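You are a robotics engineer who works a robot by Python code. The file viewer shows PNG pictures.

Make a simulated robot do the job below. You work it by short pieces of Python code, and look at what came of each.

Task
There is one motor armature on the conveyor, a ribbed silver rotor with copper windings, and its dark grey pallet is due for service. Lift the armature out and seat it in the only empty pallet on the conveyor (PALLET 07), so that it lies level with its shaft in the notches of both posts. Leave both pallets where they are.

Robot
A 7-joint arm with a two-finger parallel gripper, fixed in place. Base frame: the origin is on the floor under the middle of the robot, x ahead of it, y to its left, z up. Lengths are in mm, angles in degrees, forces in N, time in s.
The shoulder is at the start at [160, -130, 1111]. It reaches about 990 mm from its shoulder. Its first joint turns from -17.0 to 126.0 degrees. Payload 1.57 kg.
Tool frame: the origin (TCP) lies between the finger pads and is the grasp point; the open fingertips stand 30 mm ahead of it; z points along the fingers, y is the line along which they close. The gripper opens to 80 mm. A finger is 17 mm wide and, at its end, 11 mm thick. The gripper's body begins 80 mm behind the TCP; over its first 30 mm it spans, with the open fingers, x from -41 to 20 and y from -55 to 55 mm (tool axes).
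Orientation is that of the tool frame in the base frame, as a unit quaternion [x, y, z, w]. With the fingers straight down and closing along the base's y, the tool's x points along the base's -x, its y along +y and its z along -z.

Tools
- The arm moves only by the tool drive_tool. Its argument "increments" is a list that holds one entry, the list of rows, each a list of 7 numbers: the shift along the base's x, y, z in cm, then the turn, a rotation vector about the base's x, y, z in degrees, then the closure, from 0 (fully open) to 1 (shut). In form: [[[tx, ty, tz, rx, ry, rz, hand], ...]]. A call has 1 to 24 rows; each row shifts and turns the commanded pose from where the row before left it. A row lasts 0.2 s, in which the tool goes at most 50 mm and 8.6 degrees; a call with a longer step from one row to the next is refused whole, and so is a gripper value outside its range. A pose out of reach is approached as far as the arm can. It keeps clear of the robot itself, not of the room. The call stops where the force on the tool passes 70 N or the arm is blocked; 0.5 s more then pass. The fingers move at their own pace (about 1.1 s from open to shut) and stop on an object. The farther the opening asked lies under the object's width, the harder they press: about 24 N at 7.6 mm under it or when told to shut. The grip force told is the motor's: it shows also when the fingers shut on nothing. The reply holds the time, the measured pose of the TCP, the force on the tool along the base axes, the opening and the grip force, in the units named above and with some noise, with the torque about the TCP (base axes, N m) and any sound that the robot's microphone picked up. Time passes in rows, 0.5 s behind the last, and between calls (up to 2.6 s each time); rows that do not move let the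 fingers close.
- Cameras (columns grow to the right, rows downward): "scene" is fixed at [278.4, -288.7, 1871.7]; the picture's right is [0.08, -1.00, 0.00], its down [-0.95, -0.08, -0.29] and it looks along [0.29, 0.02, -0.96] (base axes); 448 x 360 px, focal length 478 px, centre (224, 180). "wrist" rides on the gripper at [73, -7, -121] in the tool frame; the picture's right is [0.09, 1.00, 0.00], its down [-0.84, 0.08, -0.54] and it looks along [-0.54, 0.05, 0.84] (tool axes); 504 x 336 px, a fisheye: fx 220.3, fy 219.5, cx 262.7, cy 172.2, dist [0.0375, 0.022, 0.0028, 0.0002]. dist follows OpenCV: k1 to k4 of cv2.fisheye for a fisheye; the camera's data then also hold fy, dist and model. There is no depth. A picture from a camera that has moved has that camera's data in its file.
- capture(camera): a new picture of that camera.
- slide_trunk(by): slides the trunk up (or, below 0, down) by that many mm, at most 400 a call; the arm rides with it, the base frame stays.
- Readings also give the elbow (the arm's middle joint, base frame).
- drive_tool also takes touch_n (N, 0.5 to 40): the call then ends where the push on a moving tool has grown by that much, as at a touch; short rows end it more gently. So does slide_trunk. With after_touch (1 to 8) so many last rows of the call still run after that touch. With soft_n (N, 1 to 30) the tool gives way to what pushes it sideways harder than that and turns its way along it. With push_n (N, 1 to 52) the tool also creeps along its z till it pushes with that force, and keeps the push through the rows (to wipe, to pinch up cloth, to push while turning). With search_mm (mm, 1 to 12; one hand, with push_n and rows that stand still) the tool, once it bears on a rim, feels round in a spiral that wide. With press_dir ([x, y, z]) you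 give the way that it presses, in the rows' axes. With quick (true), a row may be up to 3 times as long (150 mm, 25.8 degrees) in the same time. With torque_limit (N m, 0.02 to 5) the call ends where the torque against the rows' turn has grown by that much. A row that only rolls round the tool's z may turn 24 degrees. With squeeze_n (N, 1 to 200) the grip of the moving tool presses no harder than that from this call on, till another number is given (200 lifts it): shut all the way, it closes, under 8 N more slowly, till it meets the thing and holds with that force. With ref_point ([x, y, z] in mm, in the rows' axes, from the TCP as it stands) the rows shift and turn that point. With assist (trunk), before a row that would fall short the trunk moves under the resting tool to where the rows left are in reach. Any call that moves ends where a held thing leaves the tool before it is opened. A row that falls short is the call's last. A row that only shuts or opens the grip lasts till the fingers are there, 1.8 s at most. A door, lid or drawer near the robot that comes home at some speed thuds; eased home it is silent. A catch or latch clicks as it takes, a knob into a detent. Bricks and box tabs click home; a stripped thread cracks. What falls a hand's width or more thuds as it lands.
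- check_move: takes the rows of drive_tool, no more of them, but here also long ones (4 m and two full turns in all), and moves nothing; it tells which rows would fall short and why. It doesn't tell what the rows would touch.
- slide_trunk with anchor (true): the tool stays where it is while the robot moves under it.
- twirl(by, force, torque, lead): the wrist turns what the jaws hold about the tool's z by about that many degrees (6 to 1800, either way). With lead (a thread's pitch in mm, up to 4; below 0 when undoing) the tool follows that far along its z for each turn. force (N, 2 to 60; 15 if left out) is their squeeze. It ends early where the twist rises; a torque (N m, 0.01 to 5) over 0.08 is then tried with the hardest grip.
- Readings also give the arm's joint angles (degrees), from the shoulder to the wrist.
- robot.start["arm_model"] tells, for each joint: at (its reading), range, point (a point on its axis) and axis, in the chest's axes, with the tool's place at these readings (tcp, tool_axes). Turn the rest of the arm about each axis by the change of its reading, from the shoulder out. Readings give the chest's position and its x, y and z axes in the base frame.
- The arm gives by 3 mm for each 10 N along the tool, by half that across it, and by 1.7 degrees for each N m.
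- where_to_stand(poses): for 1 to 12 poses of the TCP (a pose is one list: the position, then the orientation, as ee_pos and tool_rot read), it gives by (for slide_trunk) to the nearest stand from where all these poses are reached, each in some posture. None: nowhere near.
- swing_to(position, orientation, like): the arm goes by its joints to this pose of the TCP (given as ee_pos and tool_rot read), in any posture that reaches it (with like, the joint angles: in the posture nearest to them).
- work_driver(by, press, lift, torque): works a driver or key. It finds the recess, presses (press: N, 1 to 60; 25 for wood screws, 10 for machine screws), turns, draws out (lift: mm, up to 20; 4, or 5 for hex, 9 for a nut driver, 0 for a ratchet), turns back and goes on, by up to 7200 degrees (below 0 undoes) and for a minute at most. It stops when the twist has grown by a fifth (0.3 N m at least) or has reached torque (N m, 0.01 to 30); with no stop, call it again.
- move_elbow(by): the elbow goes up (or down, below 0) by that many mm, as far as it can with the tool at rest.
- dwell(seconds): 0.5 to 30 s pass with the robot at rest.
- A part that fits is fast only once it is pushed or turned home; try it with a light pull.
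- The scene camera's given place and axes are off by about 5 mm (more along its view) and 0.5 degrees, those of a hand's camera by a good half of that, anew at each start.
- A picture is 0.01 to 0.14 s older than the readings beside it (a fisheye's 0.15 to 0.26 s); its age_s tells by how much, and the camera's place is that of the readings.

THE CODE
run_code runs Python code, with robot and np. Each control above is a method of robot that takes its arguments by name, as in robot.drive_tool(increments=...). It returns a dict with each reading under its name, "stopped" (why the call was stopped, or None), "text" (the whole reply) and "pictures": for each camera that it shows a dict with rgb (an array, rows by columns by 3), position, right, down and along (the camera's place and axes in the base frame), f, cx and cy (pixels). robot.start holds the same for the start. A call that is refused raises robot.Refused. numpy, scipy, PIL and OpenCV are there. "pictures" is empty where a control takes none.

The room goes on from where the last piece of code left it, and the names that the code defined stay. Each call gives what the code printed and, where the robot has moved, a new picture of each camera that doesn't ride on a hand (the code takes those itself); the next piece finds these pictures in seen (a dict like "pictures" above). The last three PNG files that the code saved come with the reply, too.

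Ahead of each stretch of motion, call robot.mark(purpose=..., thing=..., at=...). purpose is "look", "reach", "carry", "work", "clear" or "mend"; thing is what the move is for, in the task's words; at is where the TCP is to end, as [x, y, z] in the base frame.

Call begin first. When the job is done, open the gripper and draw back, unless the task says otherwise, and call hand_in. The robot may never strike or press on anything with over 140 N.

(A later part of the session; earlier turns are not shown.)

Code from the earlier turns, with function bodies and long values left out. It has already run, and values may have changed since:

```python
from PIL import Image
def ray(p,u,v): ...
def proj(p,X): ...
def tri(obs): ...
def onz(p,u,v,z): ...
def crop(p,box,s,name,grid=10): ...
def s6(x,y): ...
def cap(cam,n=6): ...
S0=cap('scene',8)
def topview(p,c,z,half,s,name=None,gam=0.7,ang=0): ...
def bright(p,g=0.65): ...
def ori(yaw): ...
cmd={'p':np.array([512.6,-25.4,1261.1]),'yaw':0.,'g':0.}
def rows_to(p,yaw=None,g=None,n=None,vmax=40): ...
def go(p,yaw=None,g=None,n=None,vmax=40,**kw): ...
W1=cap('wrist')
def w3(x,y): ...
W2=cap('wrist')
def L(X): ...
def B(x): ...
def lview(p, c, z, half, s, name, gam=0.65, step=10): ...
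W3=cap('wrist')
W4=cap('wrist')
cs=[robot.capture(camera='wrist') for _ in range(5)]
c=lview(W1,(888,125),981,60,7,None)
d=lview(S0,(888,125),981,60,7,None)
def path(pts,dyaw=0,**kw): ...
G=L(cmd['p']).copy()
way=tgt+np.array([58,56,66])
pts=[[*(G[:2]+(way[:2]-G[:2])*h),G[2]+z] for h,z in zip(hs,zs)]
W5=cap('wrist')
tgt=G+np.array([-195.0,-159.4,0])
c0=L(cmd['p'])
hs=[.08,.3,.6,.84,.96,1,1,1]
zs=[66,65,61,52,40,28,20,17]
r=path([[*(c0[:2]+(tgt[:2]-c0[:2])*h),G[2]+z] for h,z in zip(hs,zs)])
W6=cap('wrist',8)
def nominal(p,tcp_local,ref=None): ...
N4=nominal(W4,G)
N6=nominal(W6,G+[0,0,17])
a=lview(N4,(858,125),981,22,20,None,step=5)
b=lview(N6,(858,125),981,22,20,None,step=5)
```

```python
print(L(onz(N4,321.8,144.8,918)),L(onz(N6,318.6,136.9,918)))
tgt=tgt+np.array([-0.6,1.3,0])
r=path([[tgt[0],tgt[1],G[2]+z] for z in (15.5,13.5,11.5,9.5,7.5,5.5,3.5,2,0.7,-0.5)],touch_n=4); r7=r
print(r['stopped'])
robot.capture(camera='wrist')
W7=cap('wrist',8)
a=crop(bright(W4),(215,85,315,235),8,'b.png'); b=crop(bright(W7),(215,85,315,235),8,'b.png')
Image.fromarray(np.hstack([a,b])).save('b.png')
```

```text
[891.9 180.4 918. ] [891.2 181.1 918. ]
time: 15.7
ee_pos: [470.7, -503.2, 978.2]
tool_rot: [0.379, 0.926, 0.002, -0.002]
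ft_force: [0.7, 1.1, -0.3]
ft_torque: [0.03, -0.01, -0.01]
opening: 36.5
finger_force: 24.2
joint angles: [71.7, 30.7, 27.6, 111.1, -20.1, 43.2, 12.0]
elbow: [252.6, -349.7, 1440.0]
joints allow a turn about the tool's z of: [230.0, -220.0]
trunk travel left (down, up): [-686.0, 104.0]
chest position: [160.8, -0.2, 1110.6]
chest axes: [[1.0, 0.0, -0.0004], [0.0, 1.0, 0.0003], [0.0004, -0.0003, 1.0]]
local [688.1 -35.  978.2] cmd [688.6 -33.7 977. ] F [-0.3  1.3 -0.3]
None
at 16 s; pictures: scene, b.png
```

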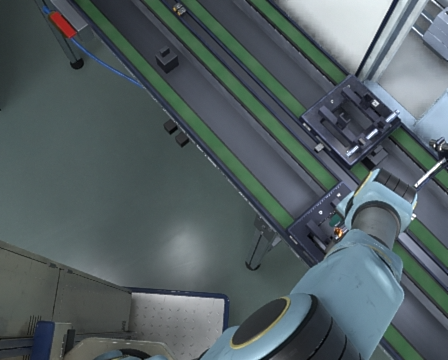

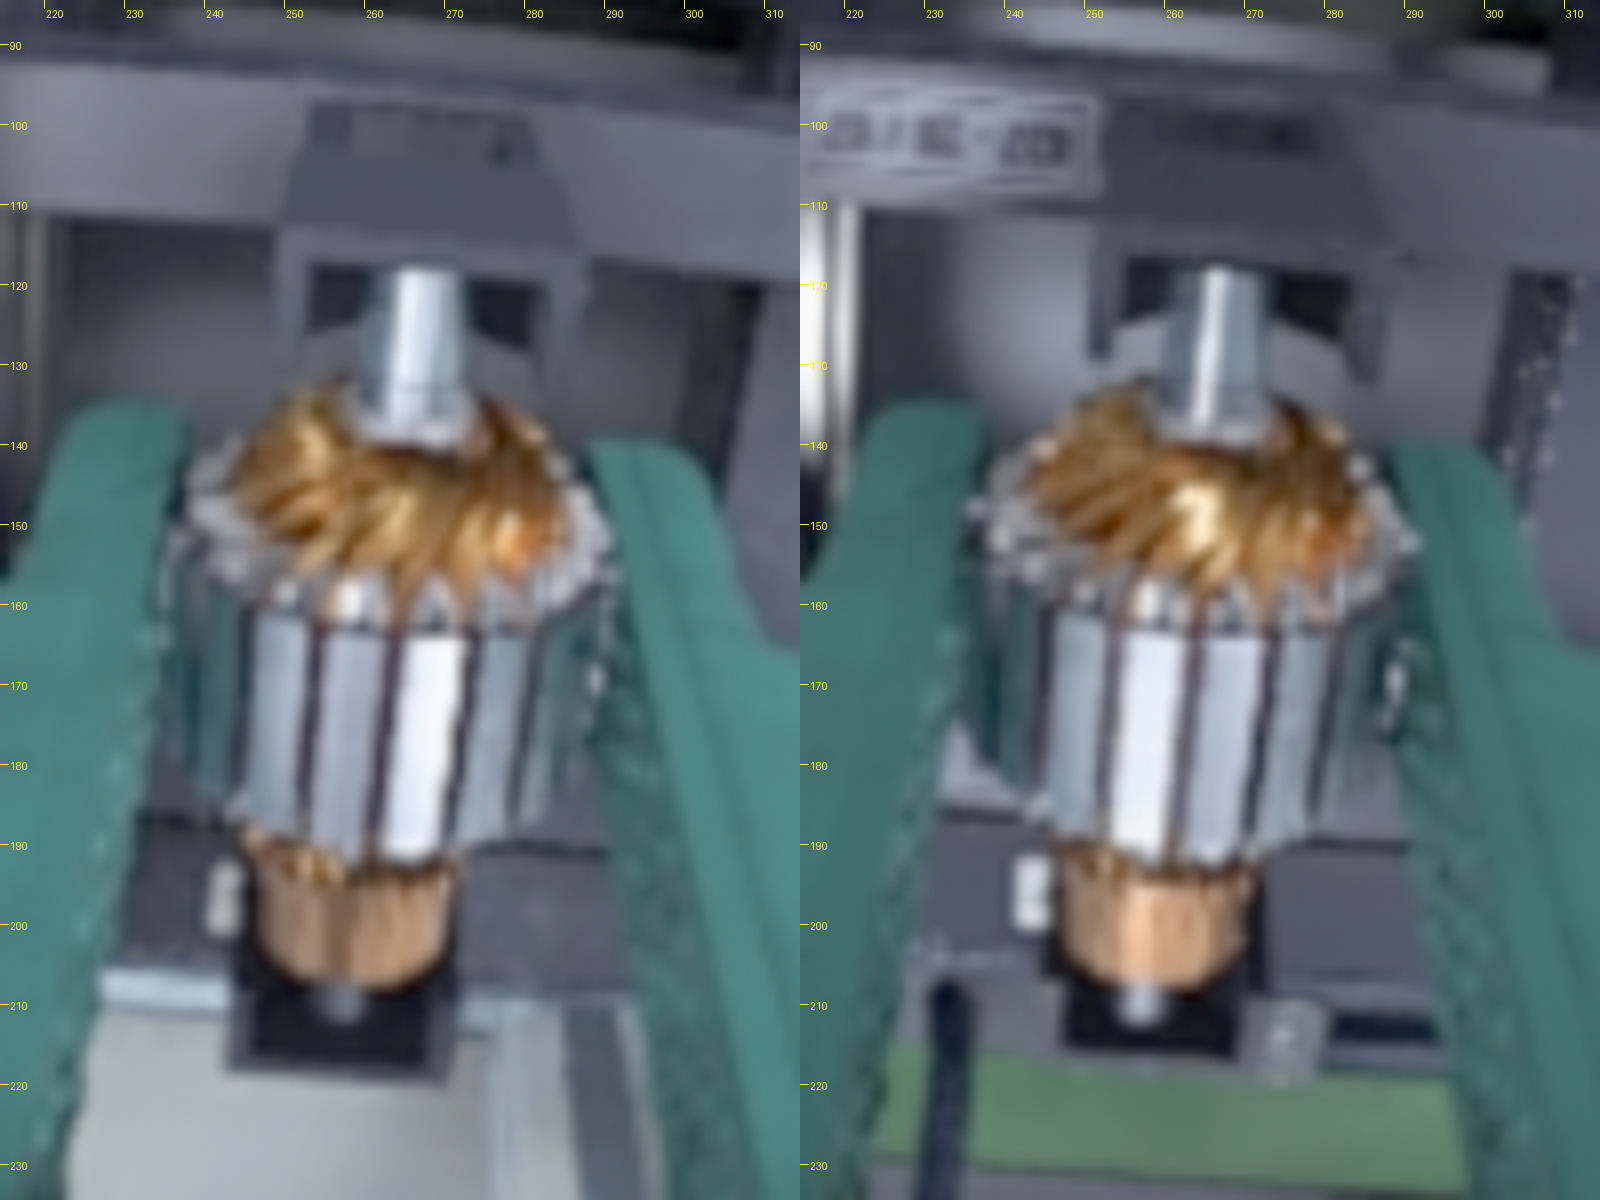

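```python
c0=L(cmd['p']); e=c0+[0,0.9,-0.9]
r=path([e,e,e]); r8=r
robot.capture(camera='wrist')
W8=cap('wrist',8)
a=crop(bright(W4),(215,85,315,235),8,'b.png'); b=crop(bright(W8),(215,85,315,235),8,'b.png')
Image.fromarray(np.hstack([a,b])).save('b.png')
```

```text
time: 16.3
ee_pos: [471.0, -503.1, 977.8]
tool_rot: [0.379, 0.925, 0.002, -0.002]
ft_force: [-0.3, 1.5, 3.2]
mean force: [-0.45, 1.79, 3.62]
ft_torque: [0.0, 0.01, -0.09]
opening: 36.5
finger_force: 23.7
joint angles: [71.6, 30.8, 27.5, 111.2, -20.2, 43.1, 12.2]
elbow: [252.6, -349.7, 1440.0]
joints allow a turn about the tool's z of: [230.0, -220.0]
trunk travel left (down, up): [-686.0, 104.0]
chest position: [160.6, -0.1, 1110.7]
chest axes: [[1.0, 0.0, -0.0003], [0.0, 1.0, 0.0002], [0.0003, -0.0002, 1.0]]
local [688.3 -34.7 977.8] cmd [688.6 -32.8 976.1] F [-1.3  0.9  3.2]
at 16 s; pictures: scene, b.png
```

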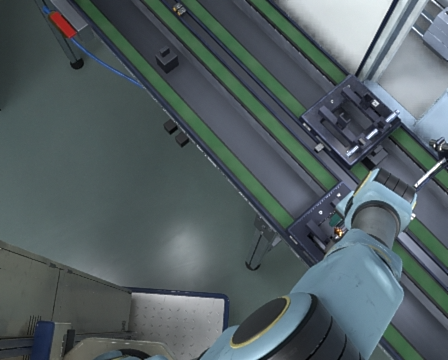

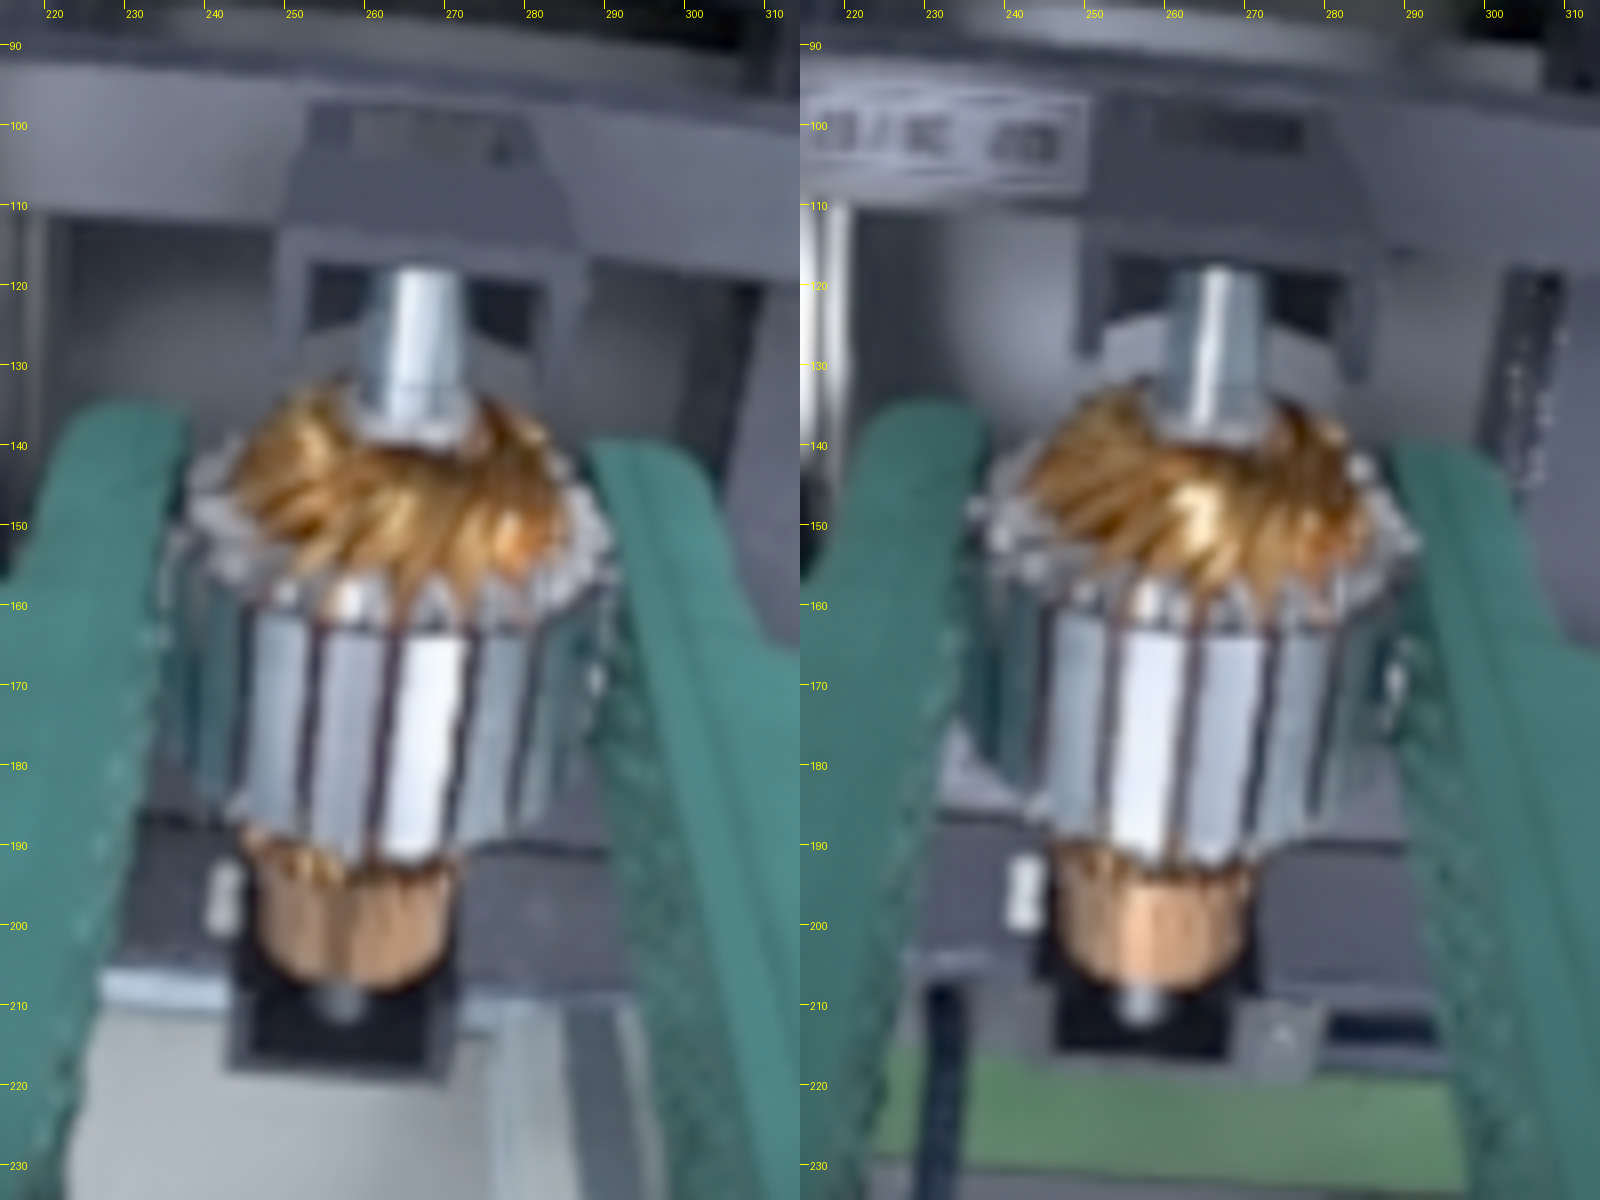

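```python
c0=L(cmd['p'])
robot.mark(purpose='clear',thing='motor armature',at=B(c0+[0,0,125]).round(1).tolist())
cmd['g']=0.28
r=path([c0]+[c0+[0,0,z] for z in (5,20,48,80,108,121,125)]); r9=r
robot.capture(camera='wrist')
W9=cap('wrist',8)
Image.fromarray(bright(W9,.8)['rgb']).resize((1512,1008),Image.BICUBIC).save('w.png')
a=lview(W2,(888,125),979,50,8,None); b=lview(W9,(693,-34),979,50,8,None)
Image.fromarray(np.hstack([a,b])).save('a.png')
S9=cap('scene',4)
Image.fromarray(np.hstack([crop(bright(S0),(275,60,420,300),5,'c.png'),crop(bright(S9),(275,60,420,300),5,'c.png')])).save('c.png')
```

```text
time: 19.6
ee_pos: [472.1, -501.1, 1100.7]
tool_rot: [0.379, 0.925, 0.001, -0.001]
ft_force: [-0.5, 0.1, 0.2]
ft_torque: [0.01, 0.0, -0.05]
opening: 57.4
finger_force: 0.1
joint angles: [74.9, 20.2, 31.0, 104.0, -11.9, 59.2, 5.3]
elbow: [226.1, -290.0, 1476.3]
joints allow a turn about the tool's z of: [180.0, -220.0]
trunk travel left (down, up): [-686.0, 104.0]
chest position: [160.7, -0.2, 1110.6]
chest axes: [[1.0, 0.0, -0.0004], [0.0, 1.0, 0.0003], [0.0004, -0.0003, 1.0]]
local [ 687.7  -32.5 1100.7] cmd [ 688.6  -32.8 1101.1] F [-0.4 -0.3  0.2]
at 20 s; pictures: scene, w.png, a.png, c.png
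```

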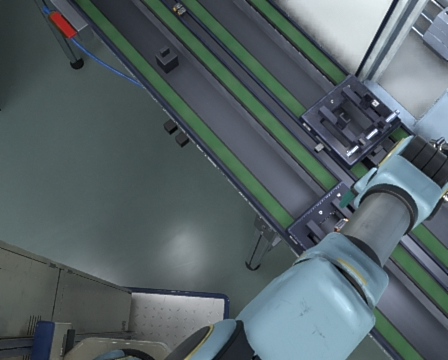

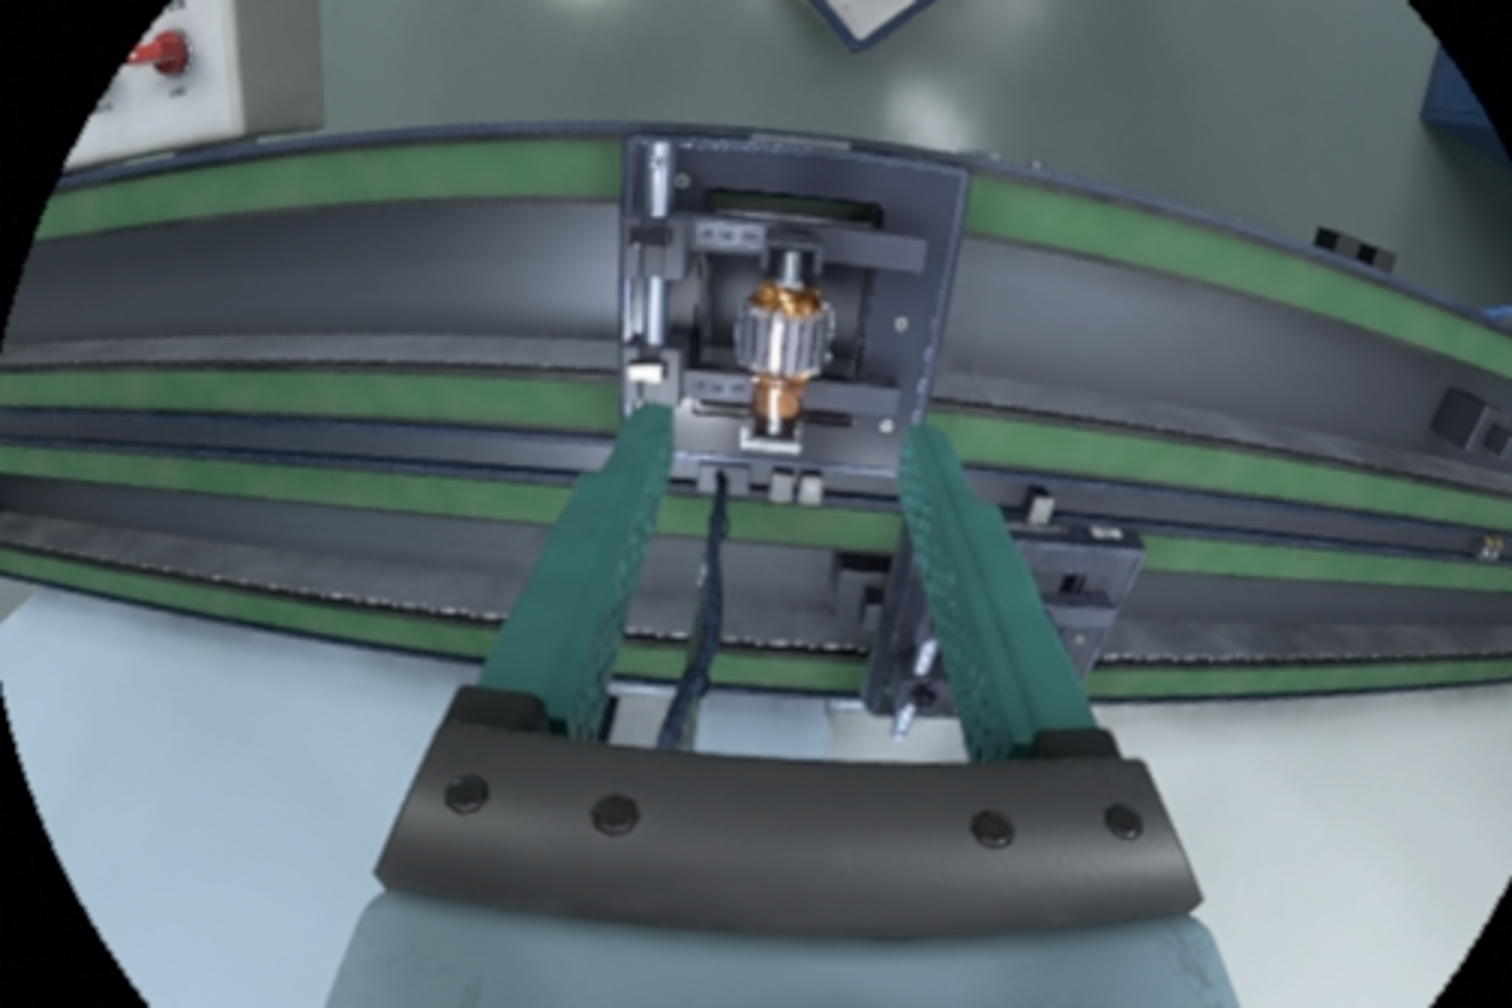

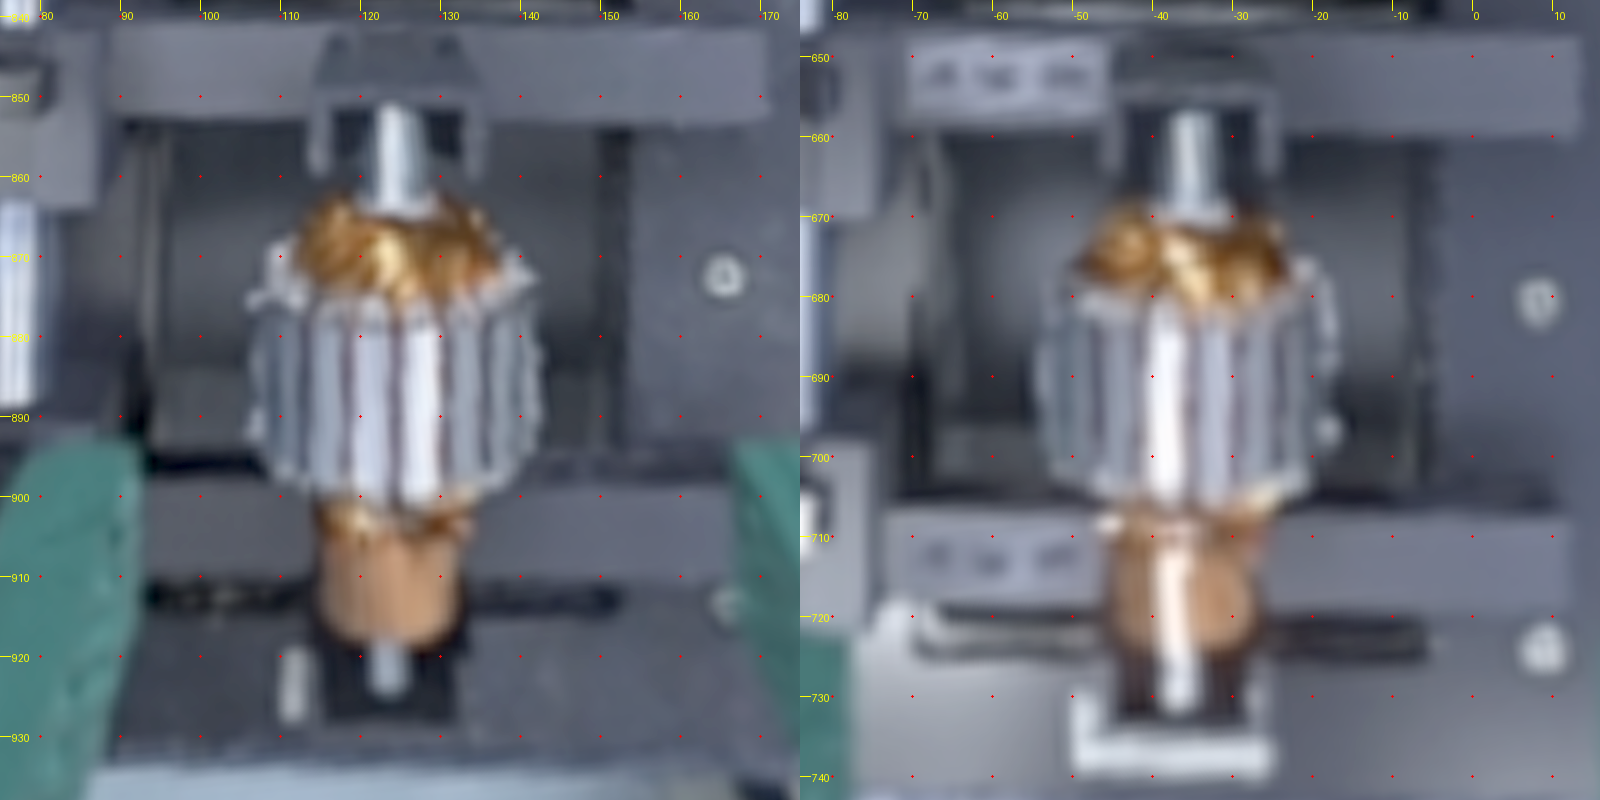

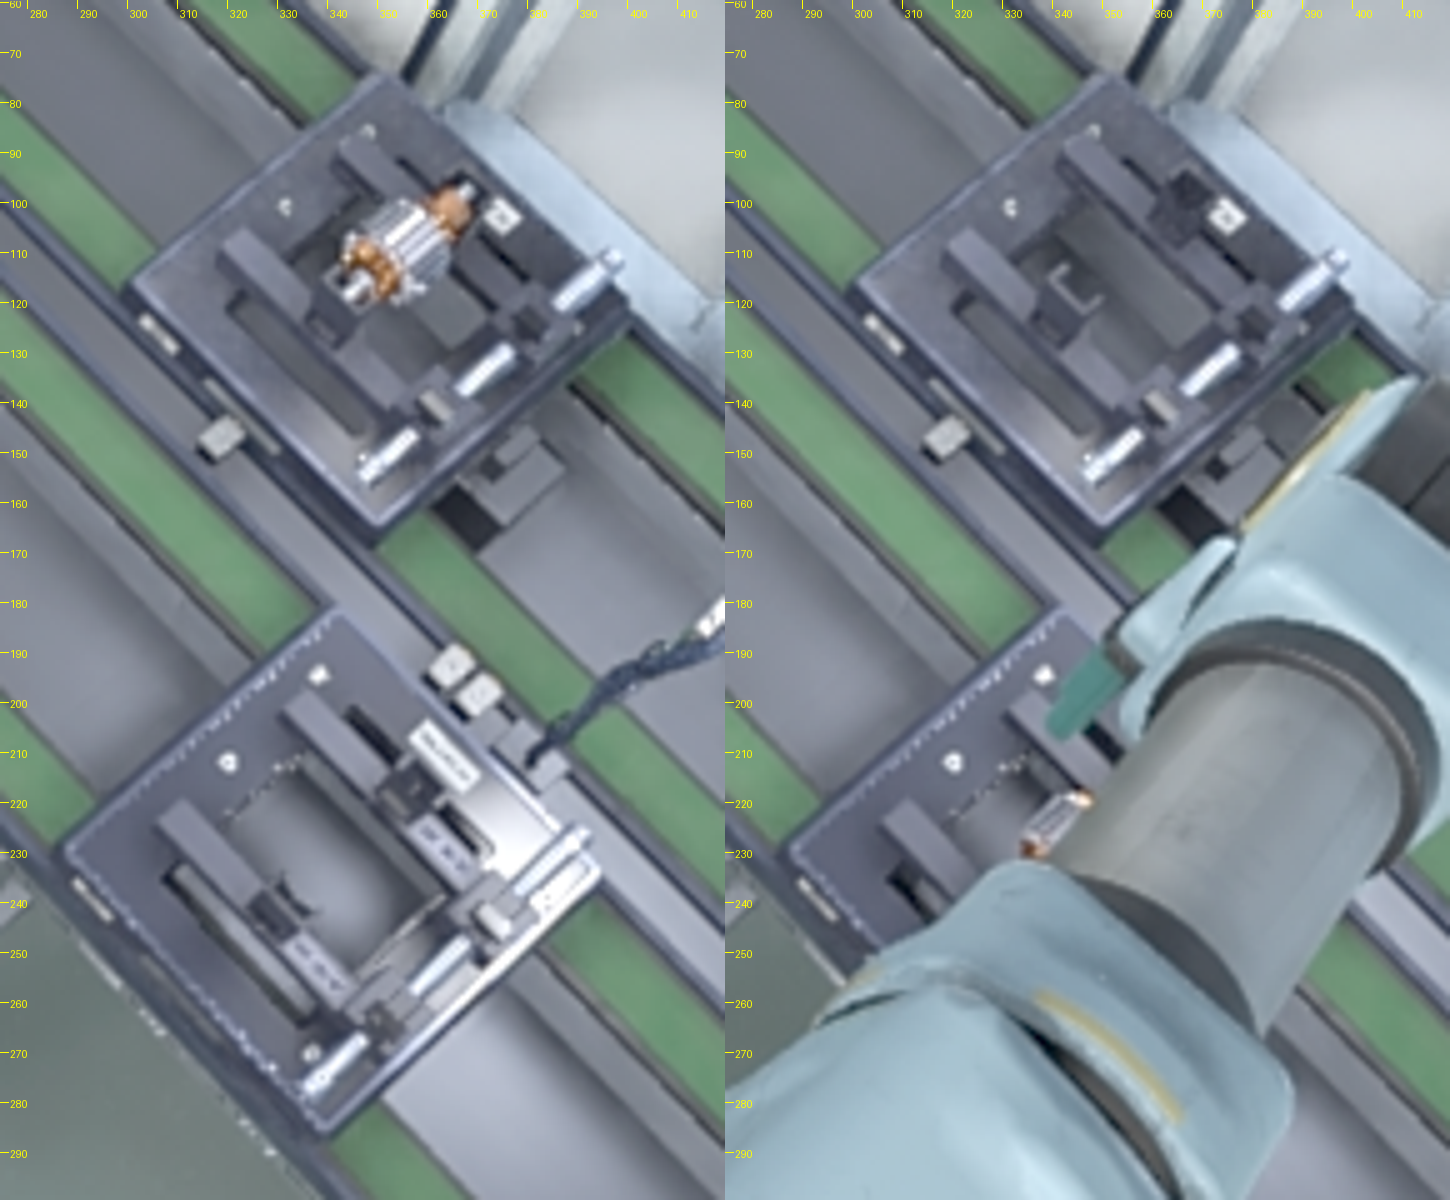

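Request:
hand_in()

```text
Handed in.
```

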